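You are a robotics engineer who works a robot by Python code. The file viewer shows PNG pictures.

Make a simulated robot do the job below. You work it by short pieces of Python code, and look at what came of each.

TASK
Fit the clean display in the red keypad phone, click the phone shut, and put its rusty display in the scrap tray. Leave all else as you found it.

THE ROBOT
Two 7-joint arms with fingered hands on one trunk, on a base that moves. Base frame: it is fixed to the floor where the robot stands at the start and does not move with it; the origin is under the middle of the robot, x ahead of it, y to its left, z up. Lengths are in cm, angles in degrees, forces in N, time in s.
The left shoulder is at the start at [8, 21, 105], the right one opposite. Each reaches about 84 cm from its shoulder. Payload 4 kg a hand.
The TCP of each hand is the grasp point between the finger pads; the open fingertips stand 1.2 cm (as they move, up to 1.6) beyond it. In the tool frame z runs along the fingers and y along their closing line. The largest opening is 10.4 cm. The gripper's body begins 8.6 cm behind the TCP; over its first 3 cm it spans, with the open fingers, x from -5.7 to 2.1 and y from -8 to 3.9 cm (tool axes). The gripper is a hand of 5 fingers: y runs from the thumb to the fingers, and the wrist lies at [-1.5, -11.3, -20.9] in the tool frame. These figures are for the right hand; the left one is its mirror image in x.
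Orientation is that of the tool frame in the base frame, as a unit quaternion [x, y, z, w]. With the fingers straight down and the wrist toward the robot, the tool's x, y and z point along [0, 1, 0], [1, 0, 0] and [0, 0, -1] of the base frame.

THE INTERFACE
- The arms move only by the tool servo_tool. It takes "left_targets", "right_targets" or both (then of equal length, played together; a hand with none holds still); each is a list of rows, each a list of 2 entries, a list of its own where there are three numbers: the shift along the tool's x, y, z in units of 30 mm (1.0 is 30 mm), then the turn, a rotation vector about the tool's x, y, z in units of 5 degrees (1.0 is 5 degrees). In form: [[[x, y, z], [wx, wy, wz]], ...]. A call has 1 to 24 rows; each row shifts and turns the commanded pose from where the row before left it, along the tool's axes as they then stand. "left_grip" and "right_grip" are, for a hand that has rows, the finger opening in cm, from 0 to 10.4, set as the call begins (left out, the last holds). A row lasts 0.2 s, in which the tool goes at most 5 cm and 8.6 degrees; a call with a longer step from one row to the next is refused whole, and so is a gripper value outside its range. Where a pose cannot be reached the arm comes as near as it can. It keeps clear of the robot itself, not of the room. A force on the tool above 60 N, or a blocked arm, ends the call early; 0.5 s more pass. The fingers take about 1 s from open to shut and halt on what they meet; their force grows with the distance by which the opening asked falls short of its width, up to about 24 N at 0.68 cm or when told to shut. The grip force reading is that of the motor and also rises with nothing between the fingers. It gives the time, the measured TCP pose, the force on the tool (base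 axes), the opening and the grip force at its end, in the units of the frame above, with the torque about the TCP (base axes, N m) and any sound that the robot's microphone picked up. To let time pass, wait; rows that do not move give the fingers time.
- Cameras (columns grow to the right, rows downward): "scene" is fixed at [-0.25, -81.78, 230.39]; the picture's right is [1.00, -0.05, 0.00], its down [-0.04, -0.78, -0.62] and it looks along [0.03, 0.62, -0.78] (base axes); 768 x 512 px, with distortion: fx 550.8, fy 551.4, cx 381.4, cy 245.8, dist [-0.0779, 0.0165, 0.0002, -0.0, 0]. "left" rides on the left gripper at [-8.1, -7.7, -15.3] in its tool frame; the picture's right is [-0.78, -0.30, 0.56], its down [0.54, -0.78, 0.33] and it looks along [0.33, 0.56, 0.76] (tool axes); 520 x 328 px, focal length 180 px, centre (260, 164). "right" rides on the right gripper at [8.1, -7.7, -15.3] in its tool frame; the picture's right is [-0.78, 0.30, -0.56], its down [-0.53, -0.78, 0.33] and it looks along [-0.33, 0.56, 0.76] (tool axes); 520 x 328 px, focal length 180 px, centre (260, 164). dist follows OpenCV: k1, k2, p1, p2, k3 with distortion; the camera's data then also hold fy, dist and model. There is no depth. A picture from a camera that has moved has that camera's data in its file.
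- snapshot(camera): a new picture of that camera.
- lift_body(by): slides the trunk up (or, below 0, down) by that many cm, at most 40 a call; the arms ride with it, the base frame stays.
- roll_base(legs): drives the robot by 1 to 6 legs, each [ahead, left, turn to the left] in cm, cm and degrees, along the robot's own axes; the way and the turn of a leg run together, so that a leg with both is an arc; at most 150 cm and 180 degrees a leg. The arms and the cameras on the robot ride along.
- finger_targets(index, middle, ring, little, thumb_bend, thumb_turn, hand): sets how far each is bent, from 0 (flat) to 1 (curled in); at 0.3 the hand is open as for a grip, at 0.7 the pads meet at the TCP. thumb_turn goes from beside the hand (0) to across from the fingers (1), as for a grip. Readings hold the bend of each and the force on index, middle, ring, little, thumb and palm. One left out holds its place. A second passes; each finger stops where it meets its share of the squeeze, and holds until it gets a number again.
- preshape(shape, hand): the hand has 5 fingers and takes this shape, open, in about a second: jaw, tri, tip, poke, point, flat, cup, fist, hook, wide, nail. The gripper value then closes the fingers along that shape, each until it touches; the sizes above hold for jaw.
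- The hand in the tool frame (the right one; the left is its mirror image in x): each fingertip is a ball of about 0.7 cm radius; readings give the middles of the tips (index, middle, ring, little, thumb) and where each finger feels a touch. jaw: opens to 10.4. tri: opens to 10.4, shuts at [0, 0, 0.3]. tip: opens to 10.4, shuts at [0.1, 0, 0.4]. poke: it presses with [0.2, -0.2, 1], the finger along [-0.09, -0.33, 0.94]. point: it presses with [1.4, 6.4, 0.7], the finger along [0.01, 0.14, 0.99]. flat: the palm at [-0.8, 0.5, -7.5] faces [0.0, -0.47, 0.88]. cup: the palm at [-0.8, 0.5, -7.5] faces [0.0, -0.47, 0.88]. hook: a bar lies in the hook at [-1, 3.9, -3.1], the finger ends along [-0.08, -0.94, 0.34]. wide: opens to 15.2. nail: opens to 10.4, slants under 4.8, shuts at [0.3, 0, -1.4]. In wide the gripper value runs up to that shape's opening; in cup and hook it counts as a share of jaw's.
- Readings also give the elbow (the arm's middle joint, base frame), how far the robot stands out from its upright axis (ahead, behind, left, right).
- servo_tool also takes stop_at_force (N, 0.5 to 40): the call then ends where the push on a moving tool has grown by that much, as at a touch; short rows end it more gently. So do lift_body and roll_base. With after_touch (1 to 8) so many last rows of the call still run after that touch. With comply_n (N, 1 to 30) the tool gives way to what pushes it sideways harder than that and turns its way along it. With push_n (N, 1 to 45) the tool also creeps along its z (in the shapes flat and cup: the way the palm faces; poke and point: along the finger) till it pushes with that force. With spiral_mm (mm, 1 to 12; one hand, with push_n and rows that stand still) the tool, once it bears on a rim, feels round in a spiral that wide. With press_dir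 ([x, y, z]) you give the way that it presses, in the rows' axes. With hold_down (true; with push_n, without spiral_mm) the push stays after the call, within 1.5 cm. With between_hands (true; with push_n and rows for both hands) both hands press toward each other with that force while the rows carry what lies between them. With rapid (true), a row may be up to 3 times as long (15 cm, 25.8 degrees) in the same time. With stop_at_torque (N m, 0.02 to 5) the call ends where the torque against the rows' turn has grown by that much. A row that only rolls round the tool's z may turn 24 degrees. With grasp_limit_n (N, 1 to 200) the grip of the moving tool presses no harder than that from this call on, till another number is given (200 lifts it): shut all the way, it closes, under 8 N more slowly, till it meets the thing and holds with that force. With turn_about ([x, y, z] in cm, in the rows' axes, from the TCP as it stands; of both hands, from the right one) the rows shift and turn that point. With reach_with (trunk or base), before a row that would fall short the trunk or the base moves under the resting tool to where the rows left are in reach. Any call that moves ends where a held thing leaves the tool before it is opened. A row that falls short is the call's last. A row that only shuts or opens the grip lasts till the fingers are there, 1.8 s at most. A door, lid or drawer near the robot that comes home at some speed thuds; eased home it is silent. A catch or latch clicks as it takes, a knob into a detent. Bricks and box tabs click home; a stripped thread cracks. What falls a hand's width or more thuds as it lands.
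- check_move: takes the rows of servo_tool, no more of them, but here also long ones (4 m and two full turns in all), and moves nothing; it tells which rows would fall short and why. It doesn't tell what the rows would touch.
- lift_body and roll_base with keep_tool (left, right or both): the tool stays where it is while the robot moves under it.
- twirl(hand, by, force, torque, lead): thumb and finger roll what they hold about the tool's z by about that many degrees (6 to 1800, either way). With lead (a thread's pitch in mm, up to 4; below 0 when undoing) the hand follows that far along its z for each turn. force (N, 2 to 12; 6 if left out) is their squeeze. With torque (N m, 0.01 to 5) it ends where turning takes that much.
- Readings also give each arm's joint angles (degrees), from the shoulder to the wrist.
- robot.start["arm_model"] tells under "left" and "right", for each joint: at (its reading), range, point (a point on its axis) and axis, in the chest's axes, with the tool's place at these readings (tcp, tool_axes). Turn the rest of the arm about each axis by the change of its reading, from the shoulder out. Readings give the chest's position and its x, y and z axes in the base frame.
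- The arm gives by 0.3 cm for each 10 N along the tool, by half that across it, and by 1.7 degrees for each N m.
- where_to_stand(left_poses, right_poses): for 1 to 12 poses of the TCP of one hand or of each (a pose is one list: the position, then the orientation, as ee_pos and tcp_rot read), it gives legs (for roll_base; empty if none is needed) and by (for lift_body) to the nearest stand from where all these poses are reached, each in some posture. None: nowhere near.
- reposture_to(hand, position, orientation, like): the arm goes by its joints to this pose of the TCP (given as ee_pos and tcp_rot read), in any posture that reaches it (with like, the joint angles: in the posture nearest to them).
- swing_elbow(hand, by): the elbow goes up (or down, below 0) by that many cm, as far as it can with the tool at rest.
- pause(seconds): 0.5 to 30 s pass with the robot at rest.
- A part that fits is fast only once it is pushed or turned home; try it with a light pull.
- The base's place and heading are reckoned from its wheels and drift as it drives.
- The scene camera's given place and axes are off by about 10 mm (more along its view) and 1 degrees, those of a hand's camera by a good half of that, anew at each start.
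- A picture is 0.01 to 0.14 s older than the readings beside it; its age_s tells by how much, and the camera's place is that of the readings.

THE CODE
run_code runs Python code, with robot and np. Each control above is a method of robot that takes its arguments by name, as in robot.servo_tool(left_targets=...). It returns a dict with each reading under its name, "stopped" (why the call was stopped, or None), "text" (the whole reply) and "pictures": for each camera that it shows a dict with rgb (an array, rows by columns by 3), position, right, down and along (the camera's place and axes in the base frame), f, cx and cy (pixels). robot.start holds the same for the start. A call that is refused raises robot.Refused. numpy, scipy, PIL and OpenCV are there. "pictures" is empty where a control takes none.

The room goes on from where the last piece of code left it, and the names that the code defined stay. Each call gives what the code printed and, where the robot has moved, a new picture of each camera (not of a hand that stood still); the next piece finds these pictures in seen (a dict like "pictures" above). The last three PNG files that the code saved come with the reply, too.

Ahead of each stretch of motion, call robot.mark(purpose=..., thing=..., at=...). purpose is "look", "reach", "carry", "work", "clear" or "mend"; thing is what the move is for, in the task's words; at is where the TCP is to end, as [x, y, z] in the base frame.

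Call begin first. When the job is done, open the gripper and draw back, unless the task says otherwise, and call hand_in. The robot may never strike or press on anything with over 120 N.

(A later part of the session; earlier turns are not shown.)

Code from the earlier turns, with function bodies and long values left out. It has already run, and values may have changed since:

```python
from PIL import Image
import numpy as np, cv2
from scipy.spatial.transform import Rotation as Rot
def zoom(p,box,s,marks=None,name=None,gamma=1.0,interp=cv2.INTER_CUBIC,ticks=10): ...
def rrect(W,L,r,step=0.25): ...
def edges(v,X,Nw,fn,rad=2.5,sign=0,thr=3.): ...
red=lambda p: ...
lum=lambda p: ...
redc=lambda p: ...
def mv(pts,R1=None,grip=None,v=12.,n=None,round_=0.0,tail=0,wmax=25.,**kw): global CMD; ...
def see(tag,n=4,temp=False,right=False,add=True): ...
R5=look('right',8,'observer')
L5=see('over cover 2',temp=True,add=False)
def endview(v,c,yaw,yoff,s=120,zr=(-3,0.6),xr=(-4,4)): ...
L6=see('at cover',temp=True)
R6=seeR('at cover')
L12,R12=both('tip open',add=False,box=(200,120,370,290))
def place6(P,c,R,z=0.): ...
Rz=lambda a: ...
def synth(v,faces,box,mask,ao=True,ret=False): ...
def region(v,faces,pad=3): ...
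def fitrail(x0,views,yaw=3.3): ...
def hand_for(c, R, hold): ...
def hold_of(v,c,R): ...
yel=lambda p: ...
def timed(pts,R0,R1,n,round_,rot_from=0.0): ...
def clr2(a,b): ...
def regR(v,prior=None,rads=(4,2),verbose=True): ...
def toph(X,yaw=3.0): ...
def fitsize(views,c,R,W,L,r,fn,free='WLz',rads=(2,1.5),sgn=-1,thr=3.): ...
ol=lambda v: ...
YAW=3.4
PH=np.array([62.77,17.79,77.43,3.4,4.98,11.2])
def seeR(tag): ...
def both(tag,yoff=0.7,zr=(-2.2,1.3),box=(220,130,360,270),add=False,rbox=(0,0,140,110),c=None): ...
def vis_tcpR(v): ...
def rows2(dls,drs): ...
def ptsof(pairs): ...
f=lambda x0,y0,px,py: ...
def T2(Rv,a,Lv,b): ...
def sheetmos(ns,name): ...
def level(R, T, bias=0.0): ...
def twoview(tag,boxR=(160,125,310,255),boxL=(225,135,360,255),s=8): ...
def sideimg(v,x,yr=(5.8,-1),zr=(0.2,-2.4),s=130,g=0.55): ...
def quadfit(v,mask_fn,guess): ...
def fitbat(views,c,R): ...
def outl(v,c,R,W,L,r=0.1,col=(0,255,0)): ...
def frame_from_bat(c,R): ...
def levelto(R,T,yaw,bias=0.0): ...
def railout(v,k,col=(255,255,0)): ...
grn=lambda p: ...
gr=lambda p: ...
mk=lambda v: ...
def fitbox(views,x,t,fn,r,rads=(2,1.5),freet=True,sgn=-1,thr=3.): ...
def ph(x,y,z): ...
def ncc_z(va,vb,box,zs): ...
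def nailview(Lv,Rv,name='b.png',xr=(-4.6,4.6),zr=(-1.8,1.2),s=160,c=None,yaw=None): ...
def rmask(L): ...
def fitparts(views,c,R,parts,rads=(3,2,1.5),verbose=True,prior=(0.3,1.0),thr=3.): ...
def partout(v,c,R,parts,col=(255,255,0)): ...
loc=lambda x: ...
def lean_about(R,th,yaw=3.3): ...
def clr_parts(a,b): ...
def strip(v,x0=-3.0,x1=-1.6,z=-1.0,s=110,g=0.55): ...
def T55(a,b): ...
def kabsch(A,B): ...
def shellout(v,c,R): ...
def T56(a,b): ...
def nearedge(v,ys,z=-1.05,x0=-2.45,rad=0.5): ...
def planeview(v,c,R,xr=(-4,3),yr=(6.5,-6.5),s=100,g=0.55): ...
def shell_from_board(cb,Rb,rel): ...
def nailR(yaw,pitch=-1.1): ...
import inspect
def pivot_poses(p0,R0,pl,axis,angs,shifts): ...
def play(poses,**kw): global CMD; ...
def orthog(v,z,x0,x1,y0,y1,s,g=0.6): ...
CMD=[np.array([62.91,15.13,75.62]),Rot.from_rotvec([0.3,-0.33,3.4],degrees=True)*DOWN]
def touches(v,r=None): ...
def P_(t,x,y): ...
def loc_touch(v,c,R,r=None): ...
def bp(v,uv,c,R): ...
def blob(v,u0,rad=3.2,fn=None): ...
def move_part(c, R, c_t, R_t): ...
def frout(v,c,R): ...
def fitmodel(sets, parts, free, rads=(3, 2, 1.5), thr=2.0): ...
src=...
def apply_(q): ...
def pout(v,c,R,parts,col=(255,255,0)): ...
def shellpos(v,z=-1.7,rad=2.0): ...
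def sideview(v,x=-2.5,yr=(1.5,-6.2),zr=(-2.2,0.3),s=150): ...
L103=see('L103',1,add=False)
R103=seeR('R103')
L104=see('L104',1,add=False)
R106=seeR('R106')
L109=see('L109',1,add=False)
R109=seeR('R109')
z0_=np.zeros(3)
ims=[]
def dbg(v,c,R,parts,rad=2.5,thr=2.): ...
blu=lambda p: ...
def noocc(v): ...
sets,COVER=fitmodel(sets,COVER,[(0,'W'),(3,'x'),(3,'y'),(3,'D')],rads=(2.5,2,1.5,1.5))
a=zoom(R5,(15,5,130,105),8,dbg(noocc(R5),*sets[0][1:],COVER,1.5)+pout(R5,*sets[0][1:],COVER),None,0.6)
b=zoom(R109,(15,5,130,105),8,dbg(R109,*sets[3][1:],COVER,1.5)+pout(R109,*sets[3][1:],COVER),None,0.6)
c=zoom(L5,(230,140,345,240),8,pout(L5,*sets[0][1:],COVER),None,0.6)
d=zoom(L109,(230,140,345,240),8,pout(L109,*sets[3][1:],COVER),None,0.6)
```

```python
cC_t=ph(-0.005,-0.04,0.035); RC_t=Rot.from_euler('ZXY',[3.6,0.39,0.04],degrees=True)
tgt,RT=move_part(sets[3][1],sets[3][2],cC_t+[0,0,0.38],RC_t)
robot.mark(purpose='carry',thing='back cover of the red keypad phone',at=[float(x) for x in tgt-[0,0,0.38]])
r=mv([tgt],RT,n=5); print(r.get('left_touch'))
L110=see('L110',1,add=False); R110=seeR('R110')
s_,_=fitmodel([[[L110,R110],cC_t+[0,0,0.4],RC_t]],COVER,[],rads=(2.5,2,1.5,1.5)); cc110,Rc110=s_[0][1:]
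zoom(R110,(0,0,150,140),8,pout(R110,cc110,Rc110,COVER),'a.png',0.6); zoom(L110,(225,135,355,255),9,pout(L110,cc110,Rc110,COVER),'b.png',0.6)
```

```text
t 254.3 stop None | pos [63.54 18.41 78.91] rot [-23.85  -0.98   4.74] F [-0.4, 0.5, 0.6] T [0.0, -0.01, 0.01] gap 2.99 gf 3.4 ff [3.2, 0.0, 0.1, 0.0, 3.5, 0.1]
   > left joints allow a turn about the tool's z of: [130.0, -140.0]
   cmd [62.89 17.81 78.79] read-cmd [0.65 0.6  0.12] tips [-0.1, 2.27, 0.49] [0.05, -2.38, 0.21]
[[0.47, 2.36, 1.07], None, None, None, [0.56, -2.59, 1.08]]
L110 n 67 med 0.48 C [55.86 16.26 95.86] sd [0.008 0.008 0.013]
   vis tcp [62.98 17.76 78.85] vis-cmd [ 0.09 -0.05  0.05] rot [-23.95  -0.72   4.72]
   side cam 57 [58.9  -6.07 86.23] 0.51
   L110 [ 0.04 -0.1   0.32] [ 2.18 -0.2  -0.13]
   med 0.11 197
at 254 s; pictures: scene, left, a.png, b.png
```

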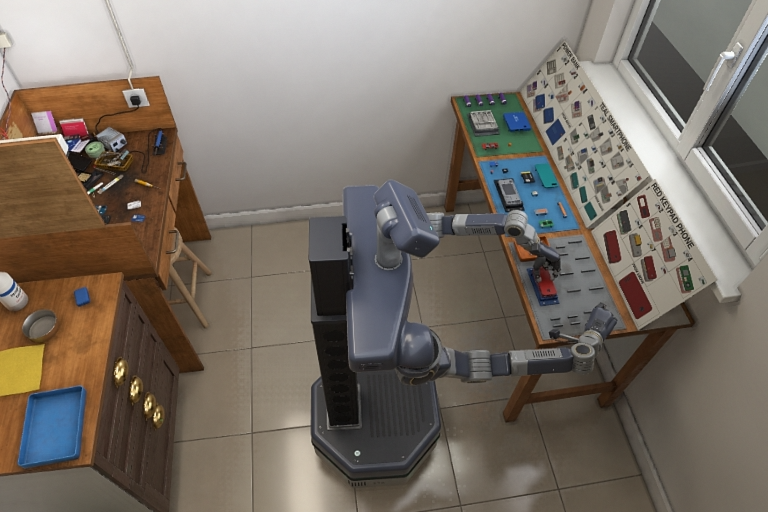

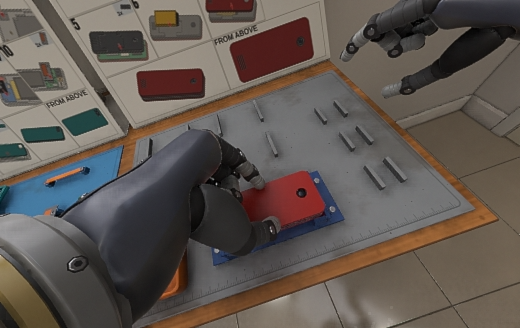

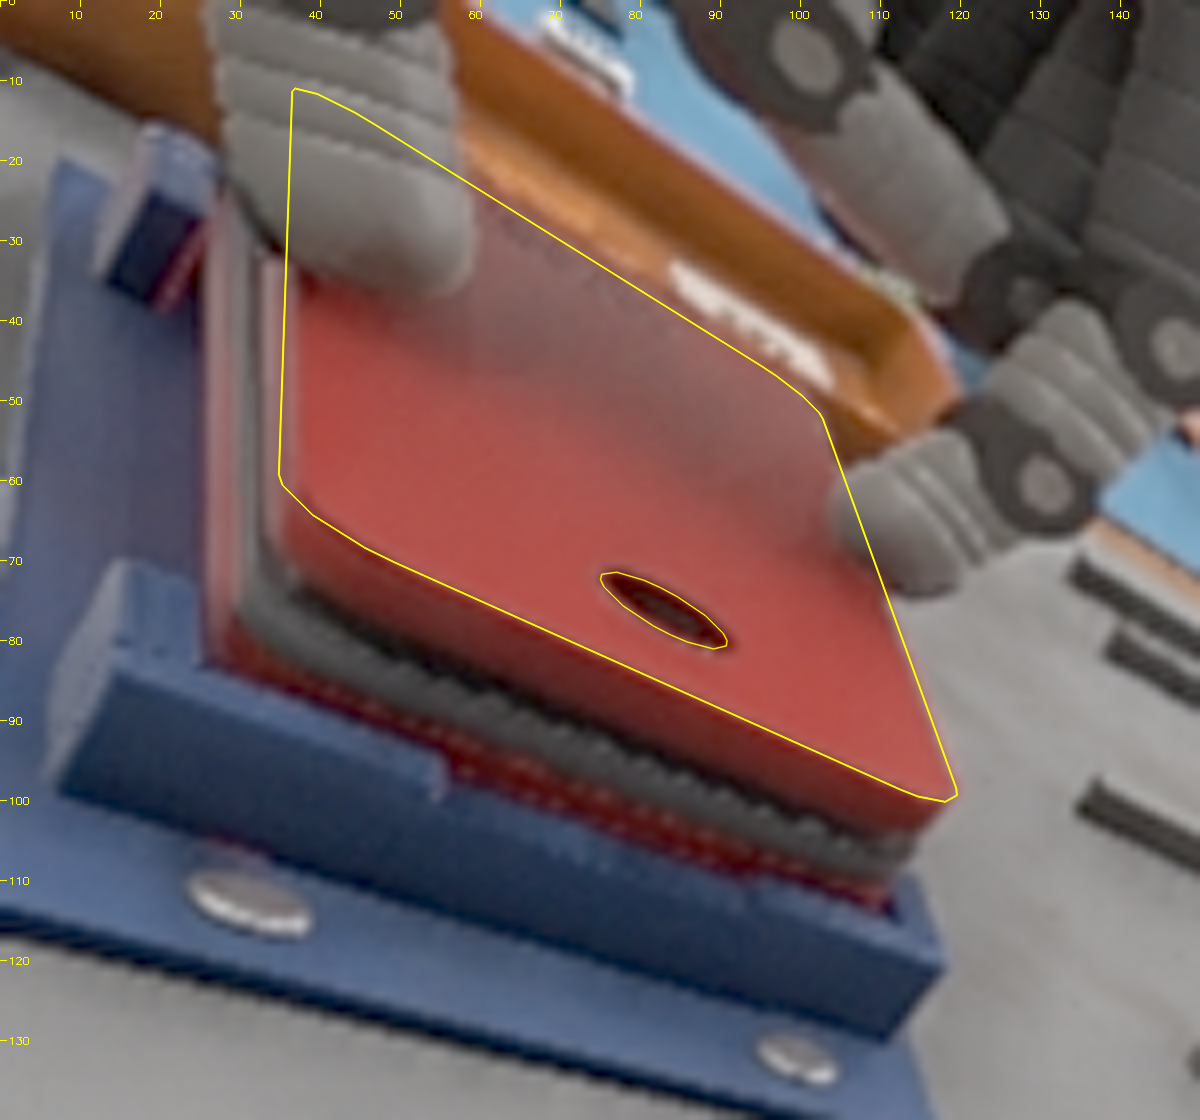

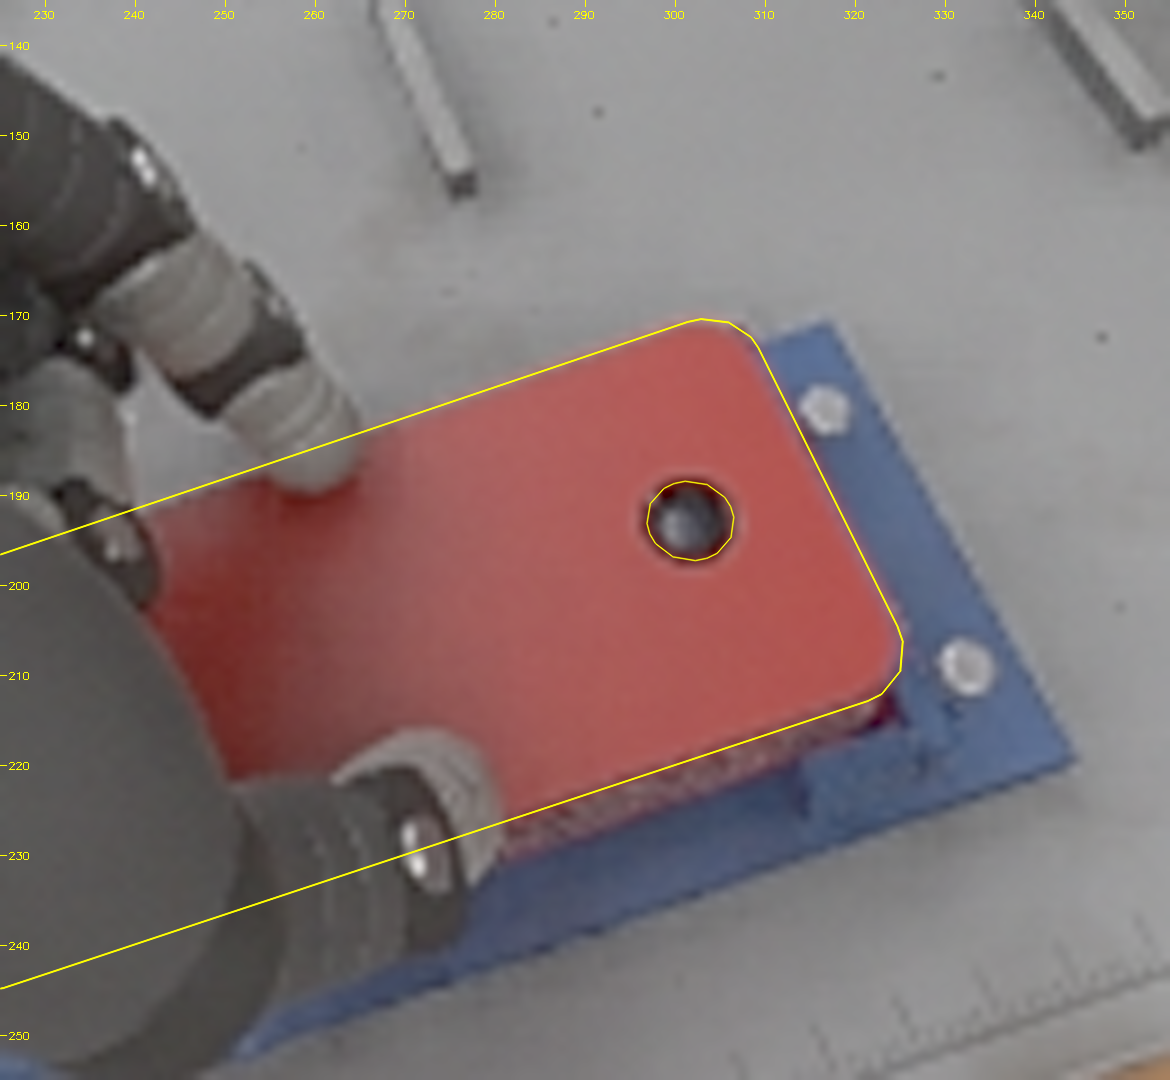

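```python
a=np.vstack([planeview(v,ph(0,0,z),Rz(YAW),(-3.1,3.1),(6.2,-6.2),75,0.6) for v,z in ((L110,0.37),(R110,0.37))])
b=np.vstack([planeview(v,ph(0,0,z),Rz(YAW),(-3.1,3.1),(6.2,-6.2),75,0.6) for v,z in ((L5,0.035),(R5,0.035))])
Image.fromarray(np.hstack([a,b])).save('a.png')
def prof(v,z,x0,ys,fn,sg,rad=2.0):
    X=ph(np.full(len(ys),x0),ys,z); Nw=np.tile(Rz(YAW).apply([np.sign(x0),0,0]),(len(ys),1))
    e,n,ok=edges(noocc(v),X,Nw,fn,rad,sg,3.)
    return np.array([bp(v,u,ph(0,0,z),Rz(YAW))[0] if o else np.nan for u,o in zip(e,ok)]).round(2)
ys=np.array([-4.8,-4.2,-3.6,-3,-2.4,-1.8,-1.2,0.9,1.3,1.7,3,3.6,4.2,4.8])
print(ys)
for v,z,nm in ((L110,0.37,'L110'),(L5,0.035,'L5'),(R110,0.37,'R110'),(R5,0.035,'R5')):
    print(nm,'+x',prof(v,z,2.5,ys,red,-1)); print(nm,'-x',prof(v,z,-2.45,ys,redc if nm[0]=='L' else blu,-1 if nm[0]=='L' else 1))
```

```text
[-4.8 -4.2 -3.6 -3.  -2.4 -1.8 -1.2  0.9  1.3  1.7  3.   3.6  4.2  4.8]
L110 +x [2.46 2.47 2.49 2.49 2.49 2.49 2.51 2.47 2.5  2.49  nan  nan  nan  nan]
L110 -x [-2.52 -2.52 -2.5  -2.51 -2.48 -2.49 -2.48   nan   nan   nan   nan   nan
   nan   nan]
L5 +x [2.53 2.53 2.53 2.51 2.49 2.51 2.51 2.51 2.51 2.53 2.47 2.32 2.31 2.28]
L5 -x [-2.47 -2.48 -2.47 -2.46 -2.43 -2.48 -2.45 -2.42   nan -2.42 -2.44 -2.46
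   nan   nan]
R110 +x [2.47 2.47 2.47 2.48 2.49 2.48 2.46  nan  nan  nan 2.55 2.53 2.47  nan]
R110 -x [-2.49 -2.48 -2.47 -2.47 -2.46 -2.46 -2.44   nan   nan   nan   nan   nan
   nan   nan]
R5 +x [2.49 2.49 2.49 2.49 2.49 2.5  2.5  2.54 2.53 2.53 2.53 2.54 2.54 2.53]
R5 -x [-2.44   nan   nan   nan   nan -2.46 -2.44 -2.52 -2.5  -2.49 -2.54 -2.51
   nan   nan]
at 254 s; pictures: a.png
```

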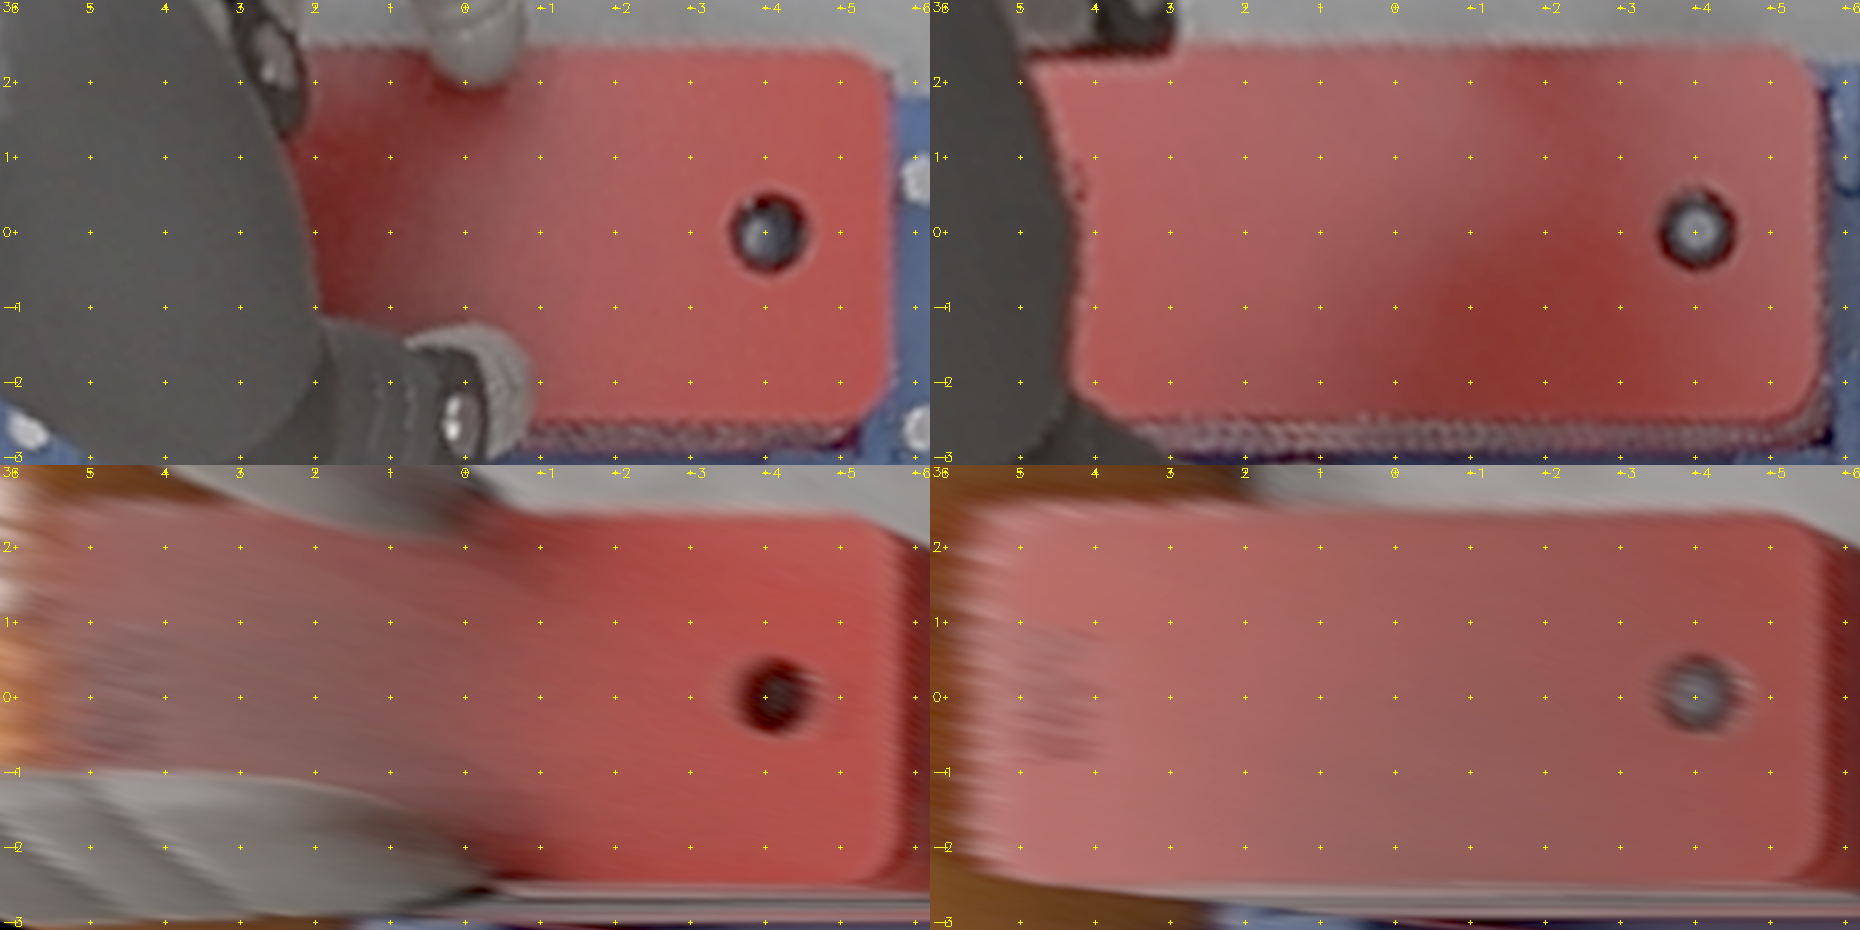

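```python
cnow=ph(-0.02,-0.08,0.37); Rnow=Rot.from_euler('ZXY',[3.1,0.2,0],degrees=True)
tgt,RT=move_part(cnow,Rnow,cC_t+[0,0,-0.1],RC_t)
robot.mark(purpose='carry',thing='back cover of the red keypad phone',at=[float(x) for x in tgt])
r=mv([np.r_[tgt[:2],CMD[0][2]-0.05],tgt],RT,n=5); print(r.get('left_touch'))
L111=see('L111',1,add=False); R111=seeR('R111')
s_,_=fitmodel([[[L111,R111],cC_t+[0,0,0.1],RC_t]],COVER,[],rads=(2.5,2,1.5,1.5)); cc111,Rc111=s_[0][1:]
Image.fromarray(np.vstack([endview(v,PH[:3],YAW,-5.6,170,(-1.9,0.8),(-3.5,3.5)) for v in (R5,R111)])).save('a.png')
zoom(R111,(0,0,150,140),8,None,'b.png',0.6)
```

```text
t 255.7 stop None | pos [63.47 18.36 78.49] rot [-24.    -1.47   5.06] F [-0.3, 0.5, 2.4] T [-0.01, 0.03, 0.0] gap 2.99 gf 4.3 ff [3.3, 0.0, 0.0, 0.0, 4.2, 0.1]
   > left joints allow a turn about the tool's z of: [130.0, -150.0]
   > heard: snap
   cmd [62.9  17.85 78.36] read-cmd [0.57 0.51 0.13] tips [-0.1, 2.27, 0.49] [0.05, -2.38, 0.21]
[[0.46, 2.45, 1.06], None, None, None, [0.47, -2.64, 1.07]]
L111 n 66 med 0.5 C [55.78 16.31 95.47] sd [0.008 0.008 0.013]
   vis tcp [63.02 17.85 78.51] vis-cmd [ 0.12 -0.01  0.15] rot [-24.07  -1.26   5.14]
   side cam 57 [58.88 -6.08 86.24] 0.49
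   L111 [ 0.05 -0.03  0.04] [ 3.33  0.36 -0.38]
   med 0.11 200
at 256 s; pictures: scene, left, a.png, b.png
```

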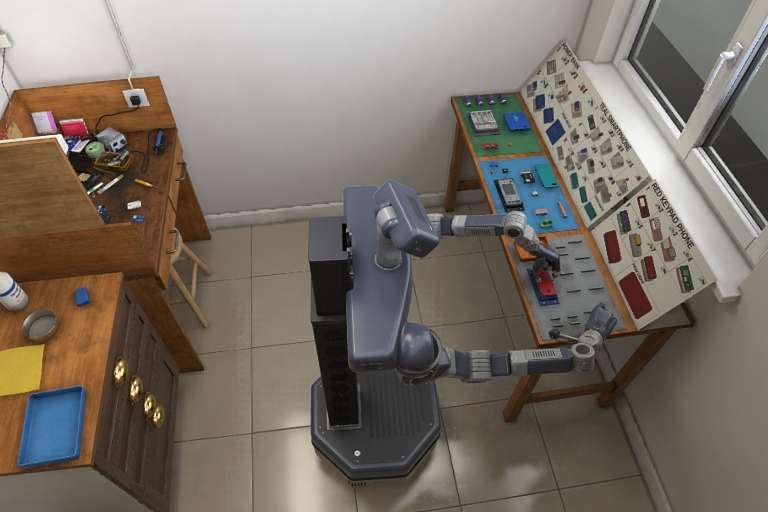

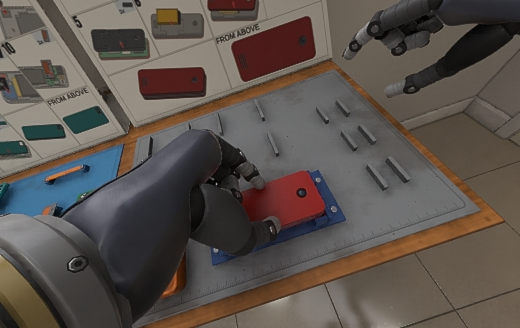

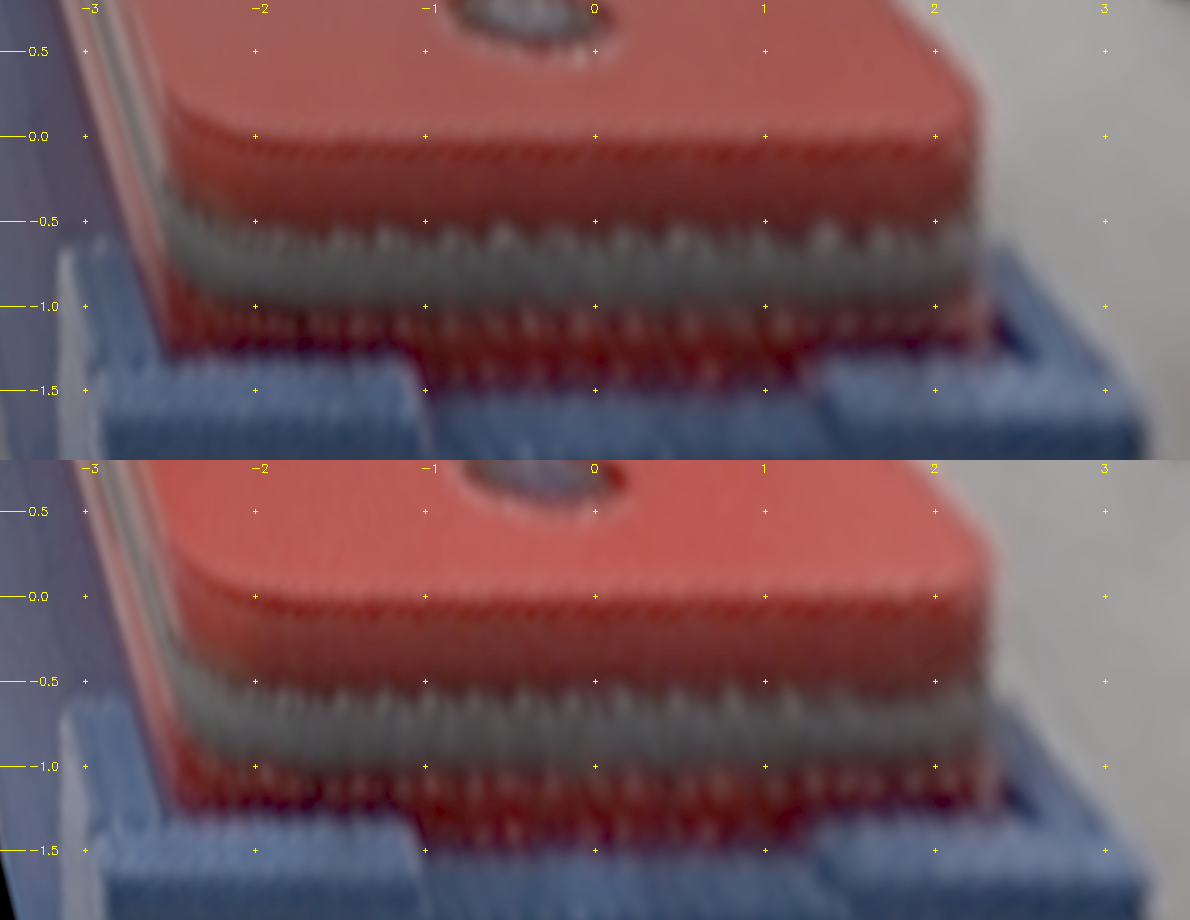

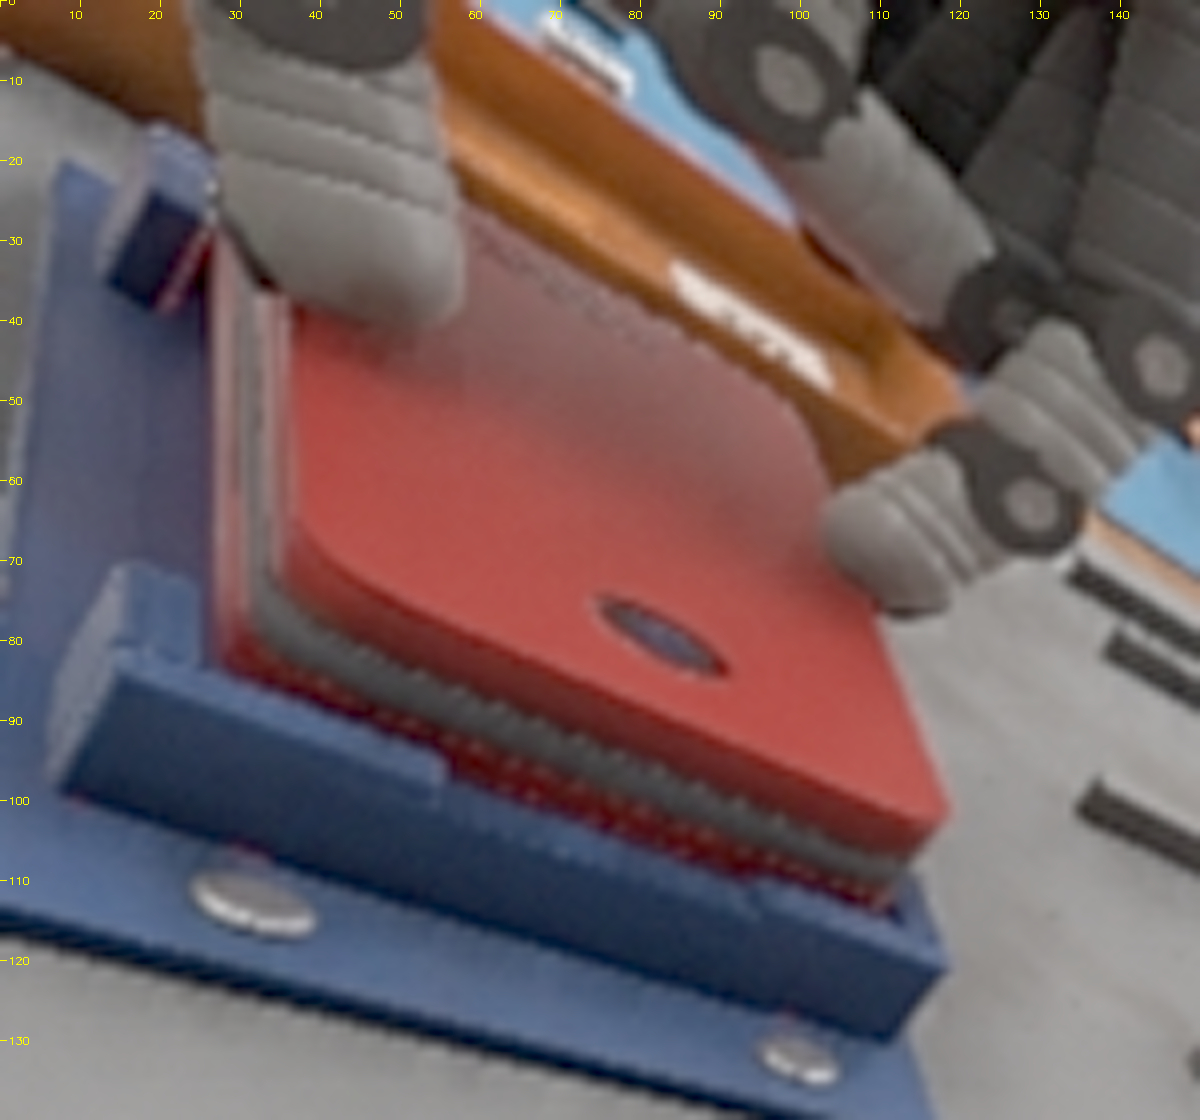

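```python
zc=CMD[0][2]
robot.mark(purpose='work',thing='back cover of the red keypad phone',at=[float(x) for x in CMD[0]+[0,0,-0.5]])
r=mv([CMD[0]+[0,0,-0.5]],n=3)
robot.mark(purpose='work',thing='back cover of the red keypad phone',at=[float(x) for x in CMD[0]+[0,0,0.85]])
r=mv([np.r_[CMD[0][:2],zc+0.35]],n=5); print(r.get('left_touch'))
L112=see('L112',1,add=False); R112=seeR('R112')
s_,_=fitmodel([[[L112,R112],cC_t+[0,0,0.15],RC_t]],COVER,[],rads=(2.5,2,1.5,1.5)); cc112,Rc112=s_[0][1:]
Image.fromarray(np.vstack([endview(v,PH[:3],YAW,-5.6,170,(-1.9,0.8),(-3.5,3.5)) for v in (R111,R112)])).save('a.png')
Image.fromarray(np.hstack([zoom(v,(5,5,75,95),10,None,None,0.6) for v in (R111,R112)])).save('b.png')
```

```text
t 256.7 stop None | pos [63.5  18.48 78.42] rot [-24.    -1.8    5.06] F [-0.5, 0.2, 10.1] T [0.01, 0.12, -0.08] gap 3.18 gf 7.7 ff [8.6, 0.0, 0.0, 0.0, 10.2, 0.0]
   > left joints allow a turn about the tool's z of: [130.0, -150.0]
   cmd [62.9  17.85 77.86] read-cmd [0.6  0.63 0.56] tips [-0.1, 2.27, 0.49] [-0.05, -2.42, 0.25]
t 258.2 stop None | pos [63.52 18.31 78.81] rot [-23.94  -1.39   5.15] F [0.1, 0.4, -1.4] T [-0.01, 0.03, 0.0] gap 3.05 gf 3.6 ff [3.7, 0.0, 0.0, 0.0, 3.7, 0.0]
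   > left joints allow a turn about the tool's z of: [130.0, -140.0]
   cmd [62.9  17.85 78.71] read-cmd [0.62 0.46 0.1 ] tips [-0.1, 2.27, 0.49] [-0.05, -2.54, 0.26]
[[0.51, 2.38, 1.11], None, None, None, [0.5, -2.59, 1.11]]
L112 n 68 med 0.44 C [55.76 16.29 95.72] sd [0.008 0.008 0.013]
   vis tcp [63.   17.82 78.75] vis-cmd [ 0.1  -0.03  0.04] rot [-24.07  -1.22   5.13]
   side cam 57 [58.9  -6.07 86.23] 0.55
   L112 [ 0.06 -0.04  0.22] [ 2.25  2.06 -0.  ]
   med 0.1 200
at 258 s; pictures: scene, a.png, b.png
```

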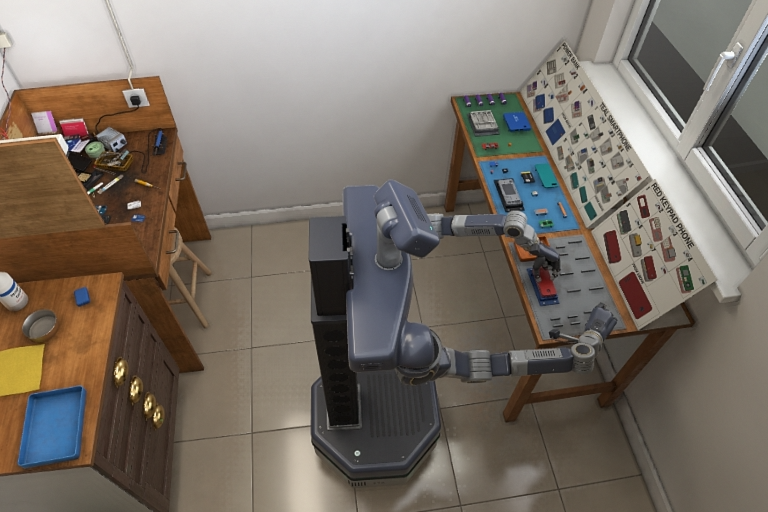

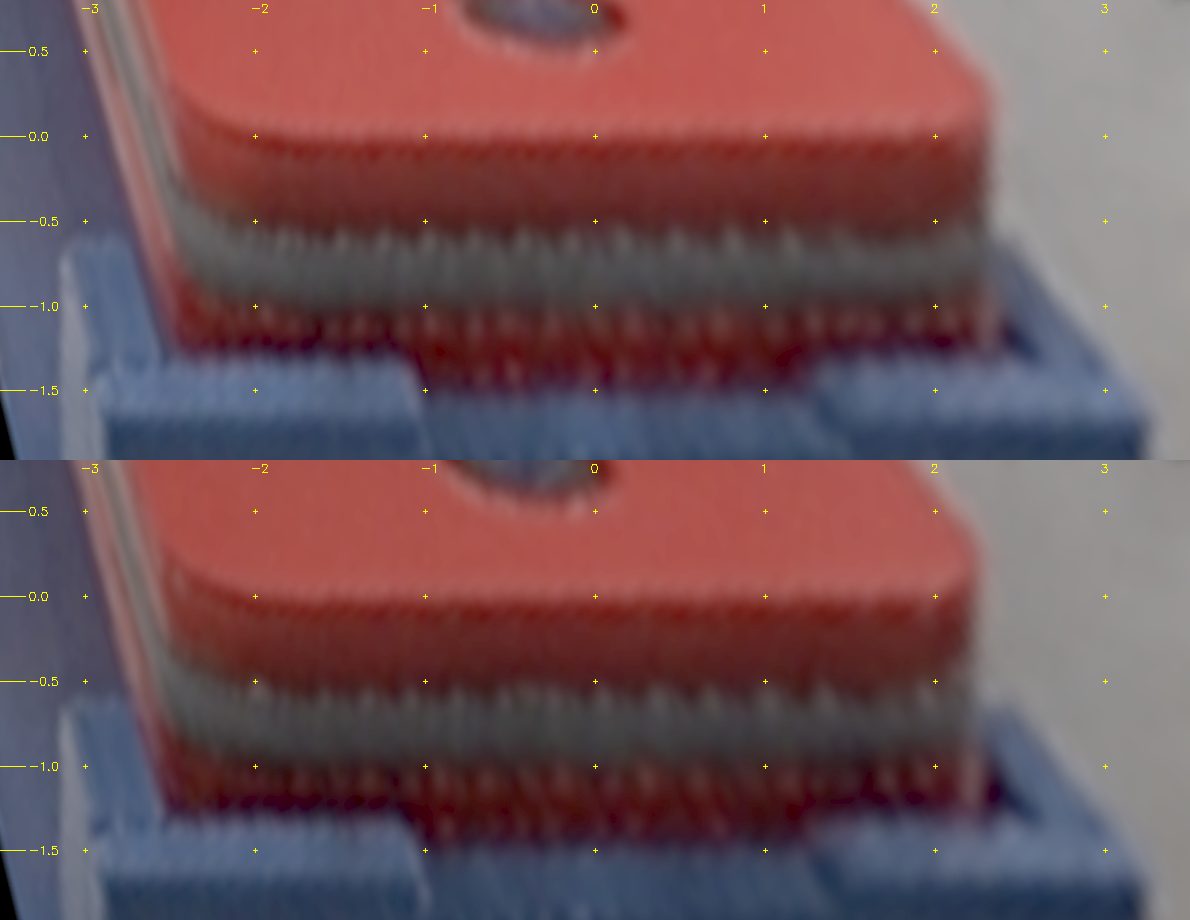

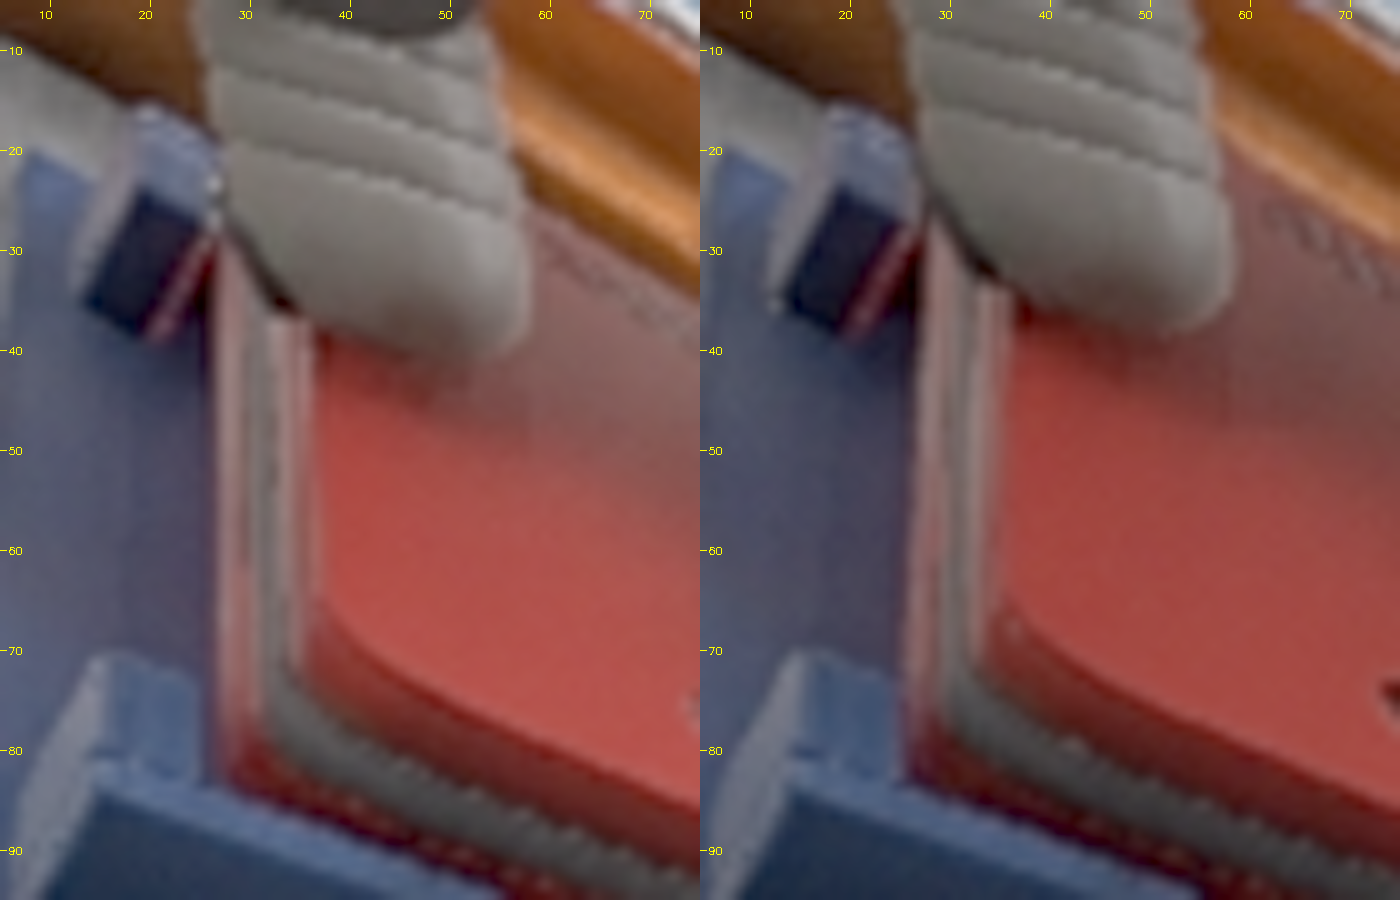

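```python
p=CMD[0].copy(); p[2]=78.33
robot.mark(purpose='carry',thing='red keypad phone (set back in its holder)',at=[float(x) for x in p])
r=mv([p],n=3,tail=2)
L=see('L113',1,add=False); R=seeR('R113')
print(fitmodel([[[L,R],cC_t,RC_t]],COVER,[],rads=(2.5,2,1.5,1.5)))
```

```text
lse, False, ..., False, False, False],
       ...,
       [ True,  True,  True, ..., False, False, False],
       [ True,  True,  True, ..., False, False, False],
       [ True,  True,  True, ..., False, False, False]], shape=(328, 520)), 'spl': array([[[103.99677078,  98.9997644 ,  90.99077742],
        [168.8258536 , 162.82865777, 151.83561704],
        [169.66856019, 161.68456654, 149.70446253],
        ...,
        [ 55.98311143,  55.98725796,  64.9744098 ],
        [ 53.96920064,  53.97144767,  62.9672047 ],
        [ 55.00047878,  55.99321406,  63.99521711]],

       [[ 68.31838319,  65.29740849,  57.28251519],
        [133.98526294, 128.97166636, 118.96341941],
        [159.56582401, 153.56286373, 141.5862675 ],
        ...,
        [ 53.99017399,  53.99126689,  62.9834591 ],
        [ 53.9901329 ,  53.99469338,  62.98346428],
        [ 52.99791227,  52.99086367,  61.9982711 ]],

       [[ 53.82784888,  51.77814553,  44.75795154],
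        [103.4476996 ,  98.41638716,  90.40447066],
        [157.81864905, 151.81254312, 140.82137188],
        ...,
        [ 51.9983885 ,  52.00535265,  60.00143686],
        [ 49.99697974,  50.00208524,  58.99558364],
        [ 52.00913473,  52.0208911 ,  60.00827608]],

       ...,

       [[ 51.98475528,  46.99118211,  41.97483969],
        [ 49.00332216,  43.99901051,  37.99999165],
        [ 47.07395631,  42.08422206,  35.09422576],
        ...,
        [122.98893918, 107.99208614,  92.00070073],
        [125.97913023, 109.98945953,  94.97814747],
        [121.97623537, 106.9896854 ,  92.96664096]],

       [[ 53.95897202,  49.95624813,  43.95037227],
        [ 50.9550868 ,  46.95580261,  39.95250828],
        [ 48.03210534,  44.02485645,  37.03161858],
        ...,
        [122.99995071, 107.99877897,  92.00273553],
        [122.99210113, 107.99249556,  91.98946285],
        [122.99754175, 107.98959666,  92.98724592]],

       [[ 56.95478013,  53.9481209 ,  47.94944072],
        [ 52.9570535 ,  48.9478926 ,  42.9518232 ],
        [ 49.99510925,  46.98885785,  39.98732529],
        ...,
        [122.99130607, 107.99178223,  91.99422612],
        [121.04370493, 107.03131339,  90.03903613],
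        [120.02185136, 106.01400131,  89.03976472]]], shape=(328, 520, 3)), 'cmd': [array([62.90363233, 17.85287585, 78.33      ]), Rotation.from_matrix(array([[-0.08320461,  0.99562446,  0.04253158],
                            [ 0.90740221,  0.09333651, -0.40976766],
                            [-0.41194445,  0.00449869, -0.91119786]]))]}, {'position': array([58.89212821, -6.07695011, 86.250911  ]), 'right': array([ 0.46627938, -0.5270928 ,  0.71046233]), 'down': array([ 0.23431721, -0.70083864, -0.67373634]), 'along': array([ 0.85304102,  0.48062291, -0.20327969]), 'f': 179.5, 'cx': 260.0, 'cy': 164.0, 'age_s': 0.062, 'rgb': array([[[ 56,  24,   9],
        [ 55,  23,   8],
        [ 55,  22,   7],
        ...,
        [ 97,  94,  88],
        [ 98,  95,  90],
        [ 96,  93,  88]],

       [[ 48,  19,   6],
        [ 49,  18,   5],
        [ 52,  21,   7],
        ...,
        [ 98,  95,  89],
        [ 97,  94,  89],
        [ 98,  94,  89]],

       [[ 43,  17,   5],
        [ 42,  15,   3],
        [ 45,  16,   5],
        ...,
        [ 98,  94,  88],
        [ 97,  94,  88],
        [ 98,  94,  89]],

       ...,

       [[114, 113, 111],
        [115, 113, 112],
        [115, 113, 112],
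        ...,
        [ 57,  53,  47],
        [ 59,  54,  49],
        [ 61,  55,  50]],

       [[114, 112, 109],
        [114, 111, 109],
        [115, 112, 111],
        ...,
        [ 56,  53,  47],
        [ 59,  55,  49],
        [ 60,  56,  50]],

       [[111, 109, 106],
        [111, 108, 106],
        [110, 108, 105],
        ...,
        [ 55,  53,  47],
        [ 57,  55,  47],
        [ 59,  57,  50]]], shape=(328, 520, 3), dtype=uint8), 'tcp': array([75.79,  0.94, 80.34]), 'R': Rotation.from_matrix(array([[-0.7808177 ,  0.41661317,  0.4655719 ],
                            [ 0.61196809,  0.66003884,  0.43571067],
                            [-0.12577273,  0.62512575, -0.77032397]])), 'tips': array([[-0.03,  3.77,  0.44],
       [-0.95, -0.44, -4.71],
       [-2.56, -0.69, -5.6 ],
       [-3.62, -0.82, -6.24],
       [ 0.03, -3.97,  0.26]]), 'tag': 'R113', 'h': 'right', 'gap': 6.27, 'occ': array([[False, False, False, ..., False, False, False],
       [False, False, False, ..., False, False, False],
       [False, False, False, ..., False, False, False],
       ...,
       [False, False, False, ...,  True,  True,  True],
       [False, False, False, ...,  True,  True,  True],
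       [False, False, False, ...,  True,  True,  True]], shape=(328, 520)), 'C': array([58.89212821, -6.07695011, 86.250911  ]), 'Rc': Rotation.from_matrix(array([[ 0.46627938,  0.23431721,  0.85304102],
                            [-0.5270928 , -0.70083864,  0.48062291],
                            [ 0.71046233, -0.67373634, -0.20327969]])), 'nom': (array([59.19, -5.77, 86.18]), array([[ 0.4704, -0.5239,  0.7102],
       [ 0.2469, -0.6944, -0.6759],
       [ 0.8472,  0.4932, -0.1973]])), 'spl': array([[[ 55.93936996,  23.96325026,   8.97231792],
        [ 54.941044  ,  22.96343601,   7.97107143],
        [ 54.96287714,  21.97463842,   7.00040014],
        ...,
        [ 96.99975834,  93.98709663,  87.99249566],
        [ 97.99314112,  94.99527719,  89.98613198],
        [ 96.01033396,  93.00414853,  87.99931335]],

       [[ 47.98218893,  18.99219488,   6.00029465],
        [ 48.98369299,  17.98910667,   5.0039955 ],
        [ 51.97594735,  20.98689059,   6.9972792 ],
        ...,
        [ 98.0083218 ,  95.00130982,  89.00132122],
        [ 96.99427657,  93.99557091,  88.99462135],
        [ 98.00700359,  94.01224639,  89.00075005]],

       [[ 43.04358898,  17.01148787,   5.02088968],
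        [ 42.02152211,  15.01658085,   3.00670923],
        [ 45.02184629,  16.02496045,   5.01144017],
        ...,
        [ 97.99734503,  94.00074332,  88.01132508],
        [ 97.00853453,  94.01295062,  88.01079028],
        [ 97.9927307 ,  93.994221  ,  88.99018311]],

       ...,

       [[113.99013371, 112.98190518, 110.99242466],
        [114.98619527, 112.98306722, 111.97869528],
        [114.97080482, 112.98097665, 111.96915232],
        ...,
        [ 56.99538998,  52.98281947,  46.96866209],
        [ 58.98456881,  53.99347007,  48.97440557],
        [ 60.97249471,  55.00045002,  49.98614765]],

       [[114.01316081, 112.01140276, 109.02543338],
        [113.9993006 , 110.99806598, 109.00118276],
        [115.01199434, 112.00927071, 111.00827595],
        ...,
        [ 56.01619565,  53.00008651,  46.99584991],
        [ 58.98669817,  54.98577808,  48.98700586],
        [ 59.97107968,  55.97711624,  49.98289276]],

       [[111.00291202, 109.0152472 , 106.01587066],
        [111.01992611, 108.02324895, 106.03470023],
        [110.01840798, 108.02232939, 105.03149391],
        ...,
        [ 55.01494063,  53.00483171,  47.00903601],
        [ 57.00272017,  54.97783121,  46.99475828],
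        [ 58.99499987,  56.97646984,  49.99595672]]], shape=(328, 520, 3))}], array([62.76494038, 17.73352222, 77.47051801]), Rotation.from_matrix(array([[ 0.99834194, -0.05728303, -0.00565904],
                            [ 0.05724045,  0.99833285, -0.00741945],
                            [ 0.00607462,  0.00708322,  0.99995646]]))]], [(array([0., 0., 0.]), np.float64(5.046814203173707), 11.2, 0.65, 0, <function <lambda> at 0x7f2ba3fec7c0>, -1, <function <lambda> at 0x7f2ba3df8040>), (array([0., 0., 0.]), np.float64(5.046814203173707), 11.2, 0.65, 0, <function <lambda> at 0x7f2ba3fec7c0>, -1, <function <lambda> at 0x7f2ba3df8180>), (array([0., 0., 0.]), np.float64(5.046814203173707), 11.2, 0.65, 0, <function <lambda> at 0x7f2ba3df8fe0>, -1, <function <lambda> at 0x7f2ba3dfa0c0>), (array([ 0.04717009, -3.97911986,  0.        ]), np.float64(0.9930512304602326), np.float64(0.9930512304602326), np.float64(0.4915256152301163), 0, <function <lambda> at 0x7f2ba3fec7c0>, 1)])
at 260 s; pictures: scene
```

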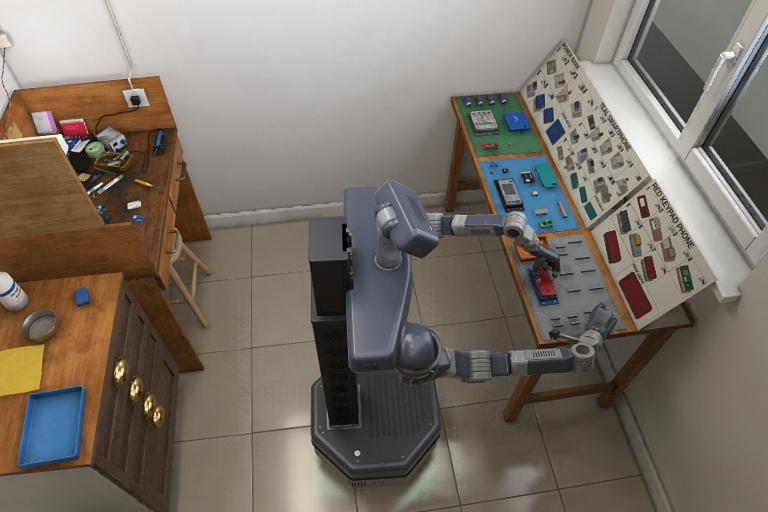

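```python
res=fitmodel([[[L,R],cC_t,RC_t]],COVER,[],rads=(2.5,2,1.5,1.5))
print(r['left_wrist_force'],r['left_wrist_torque'],r['left_finger_gap'],r['left_finger forces'])
from PIL import Image
a=endview(R5,PH,YAW,-5.6); b=endview(R,PH,YAW,-5.6)
Image.fromarray(np.vstack([a,b])).save('end.png')
Image.fromarray(np.vstack([cv2.resize(L['rgb'],None,fx=2,fy=2,interpolation=cv2.INTER_CUBIC),cv2.resize(R['rgb'],None,fx=2,fy=2,interpolation=cv2.INTER_CUBIC)])).save('both.png')
```

```text
L113 [-0.01 -0.06  0.04] [ 3.28  0.41 -0.35]
   med 0.13 200
[0.2, -0.3, 1.6] [0.02, 0.04, -0.05] 3.22 [5.3, 0.1, 0.0, 0.0, 5.2, 0.0]
Traceback (most recent call last):
  File "code203", line 4, in <module>
    a=endview(R5,PH,YAW,-5.6); b=endview(R,PH,YAW,-5.6)
  File "code21", line 15, in endview
    X=Rot.from_euler('z',yaw,degrees=True).apply(np.c_[Y.ravel(),np.full(Y.size,yoff),Z.ravel()])+c
      ~~~~~~~~~~~~~~~~~~~~~~~~~~~~~~~~~~~~~~~~~~~~~~~~~~~~~~~~~~~~~~~~~~~~~~~~~~~~~~~~~~~~~~~~~~~^~
ValueError: operands could not be broadcast together with shapes (414720,3) (6,)
at 260 s; pictures: none, as the robot has not moved
```

```python
print(PH)
a=endview(R5,np.array(PH[:3]),YAW,-5.6); b=endview(R,np.array(PH[:3]),YAW,-5.6)
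Image.fromarray(np.vstack([a,b])).save('end.png')
Image.fromarray(np.vstack([cv2.resize(L['rgb'],None,fx=2,fy=2,interpolation=cv2.INTER_CUBIC),cv2.resize(R['rgb'],None,fx=2,fy=2,interpolation=cv2.INTER_CUBIC)])).save('both.png')
```

```text
[62.77 17.79 77.43  3.4   4.98 11.2 ]
at 260 s; pictures: end.png, both.png
```

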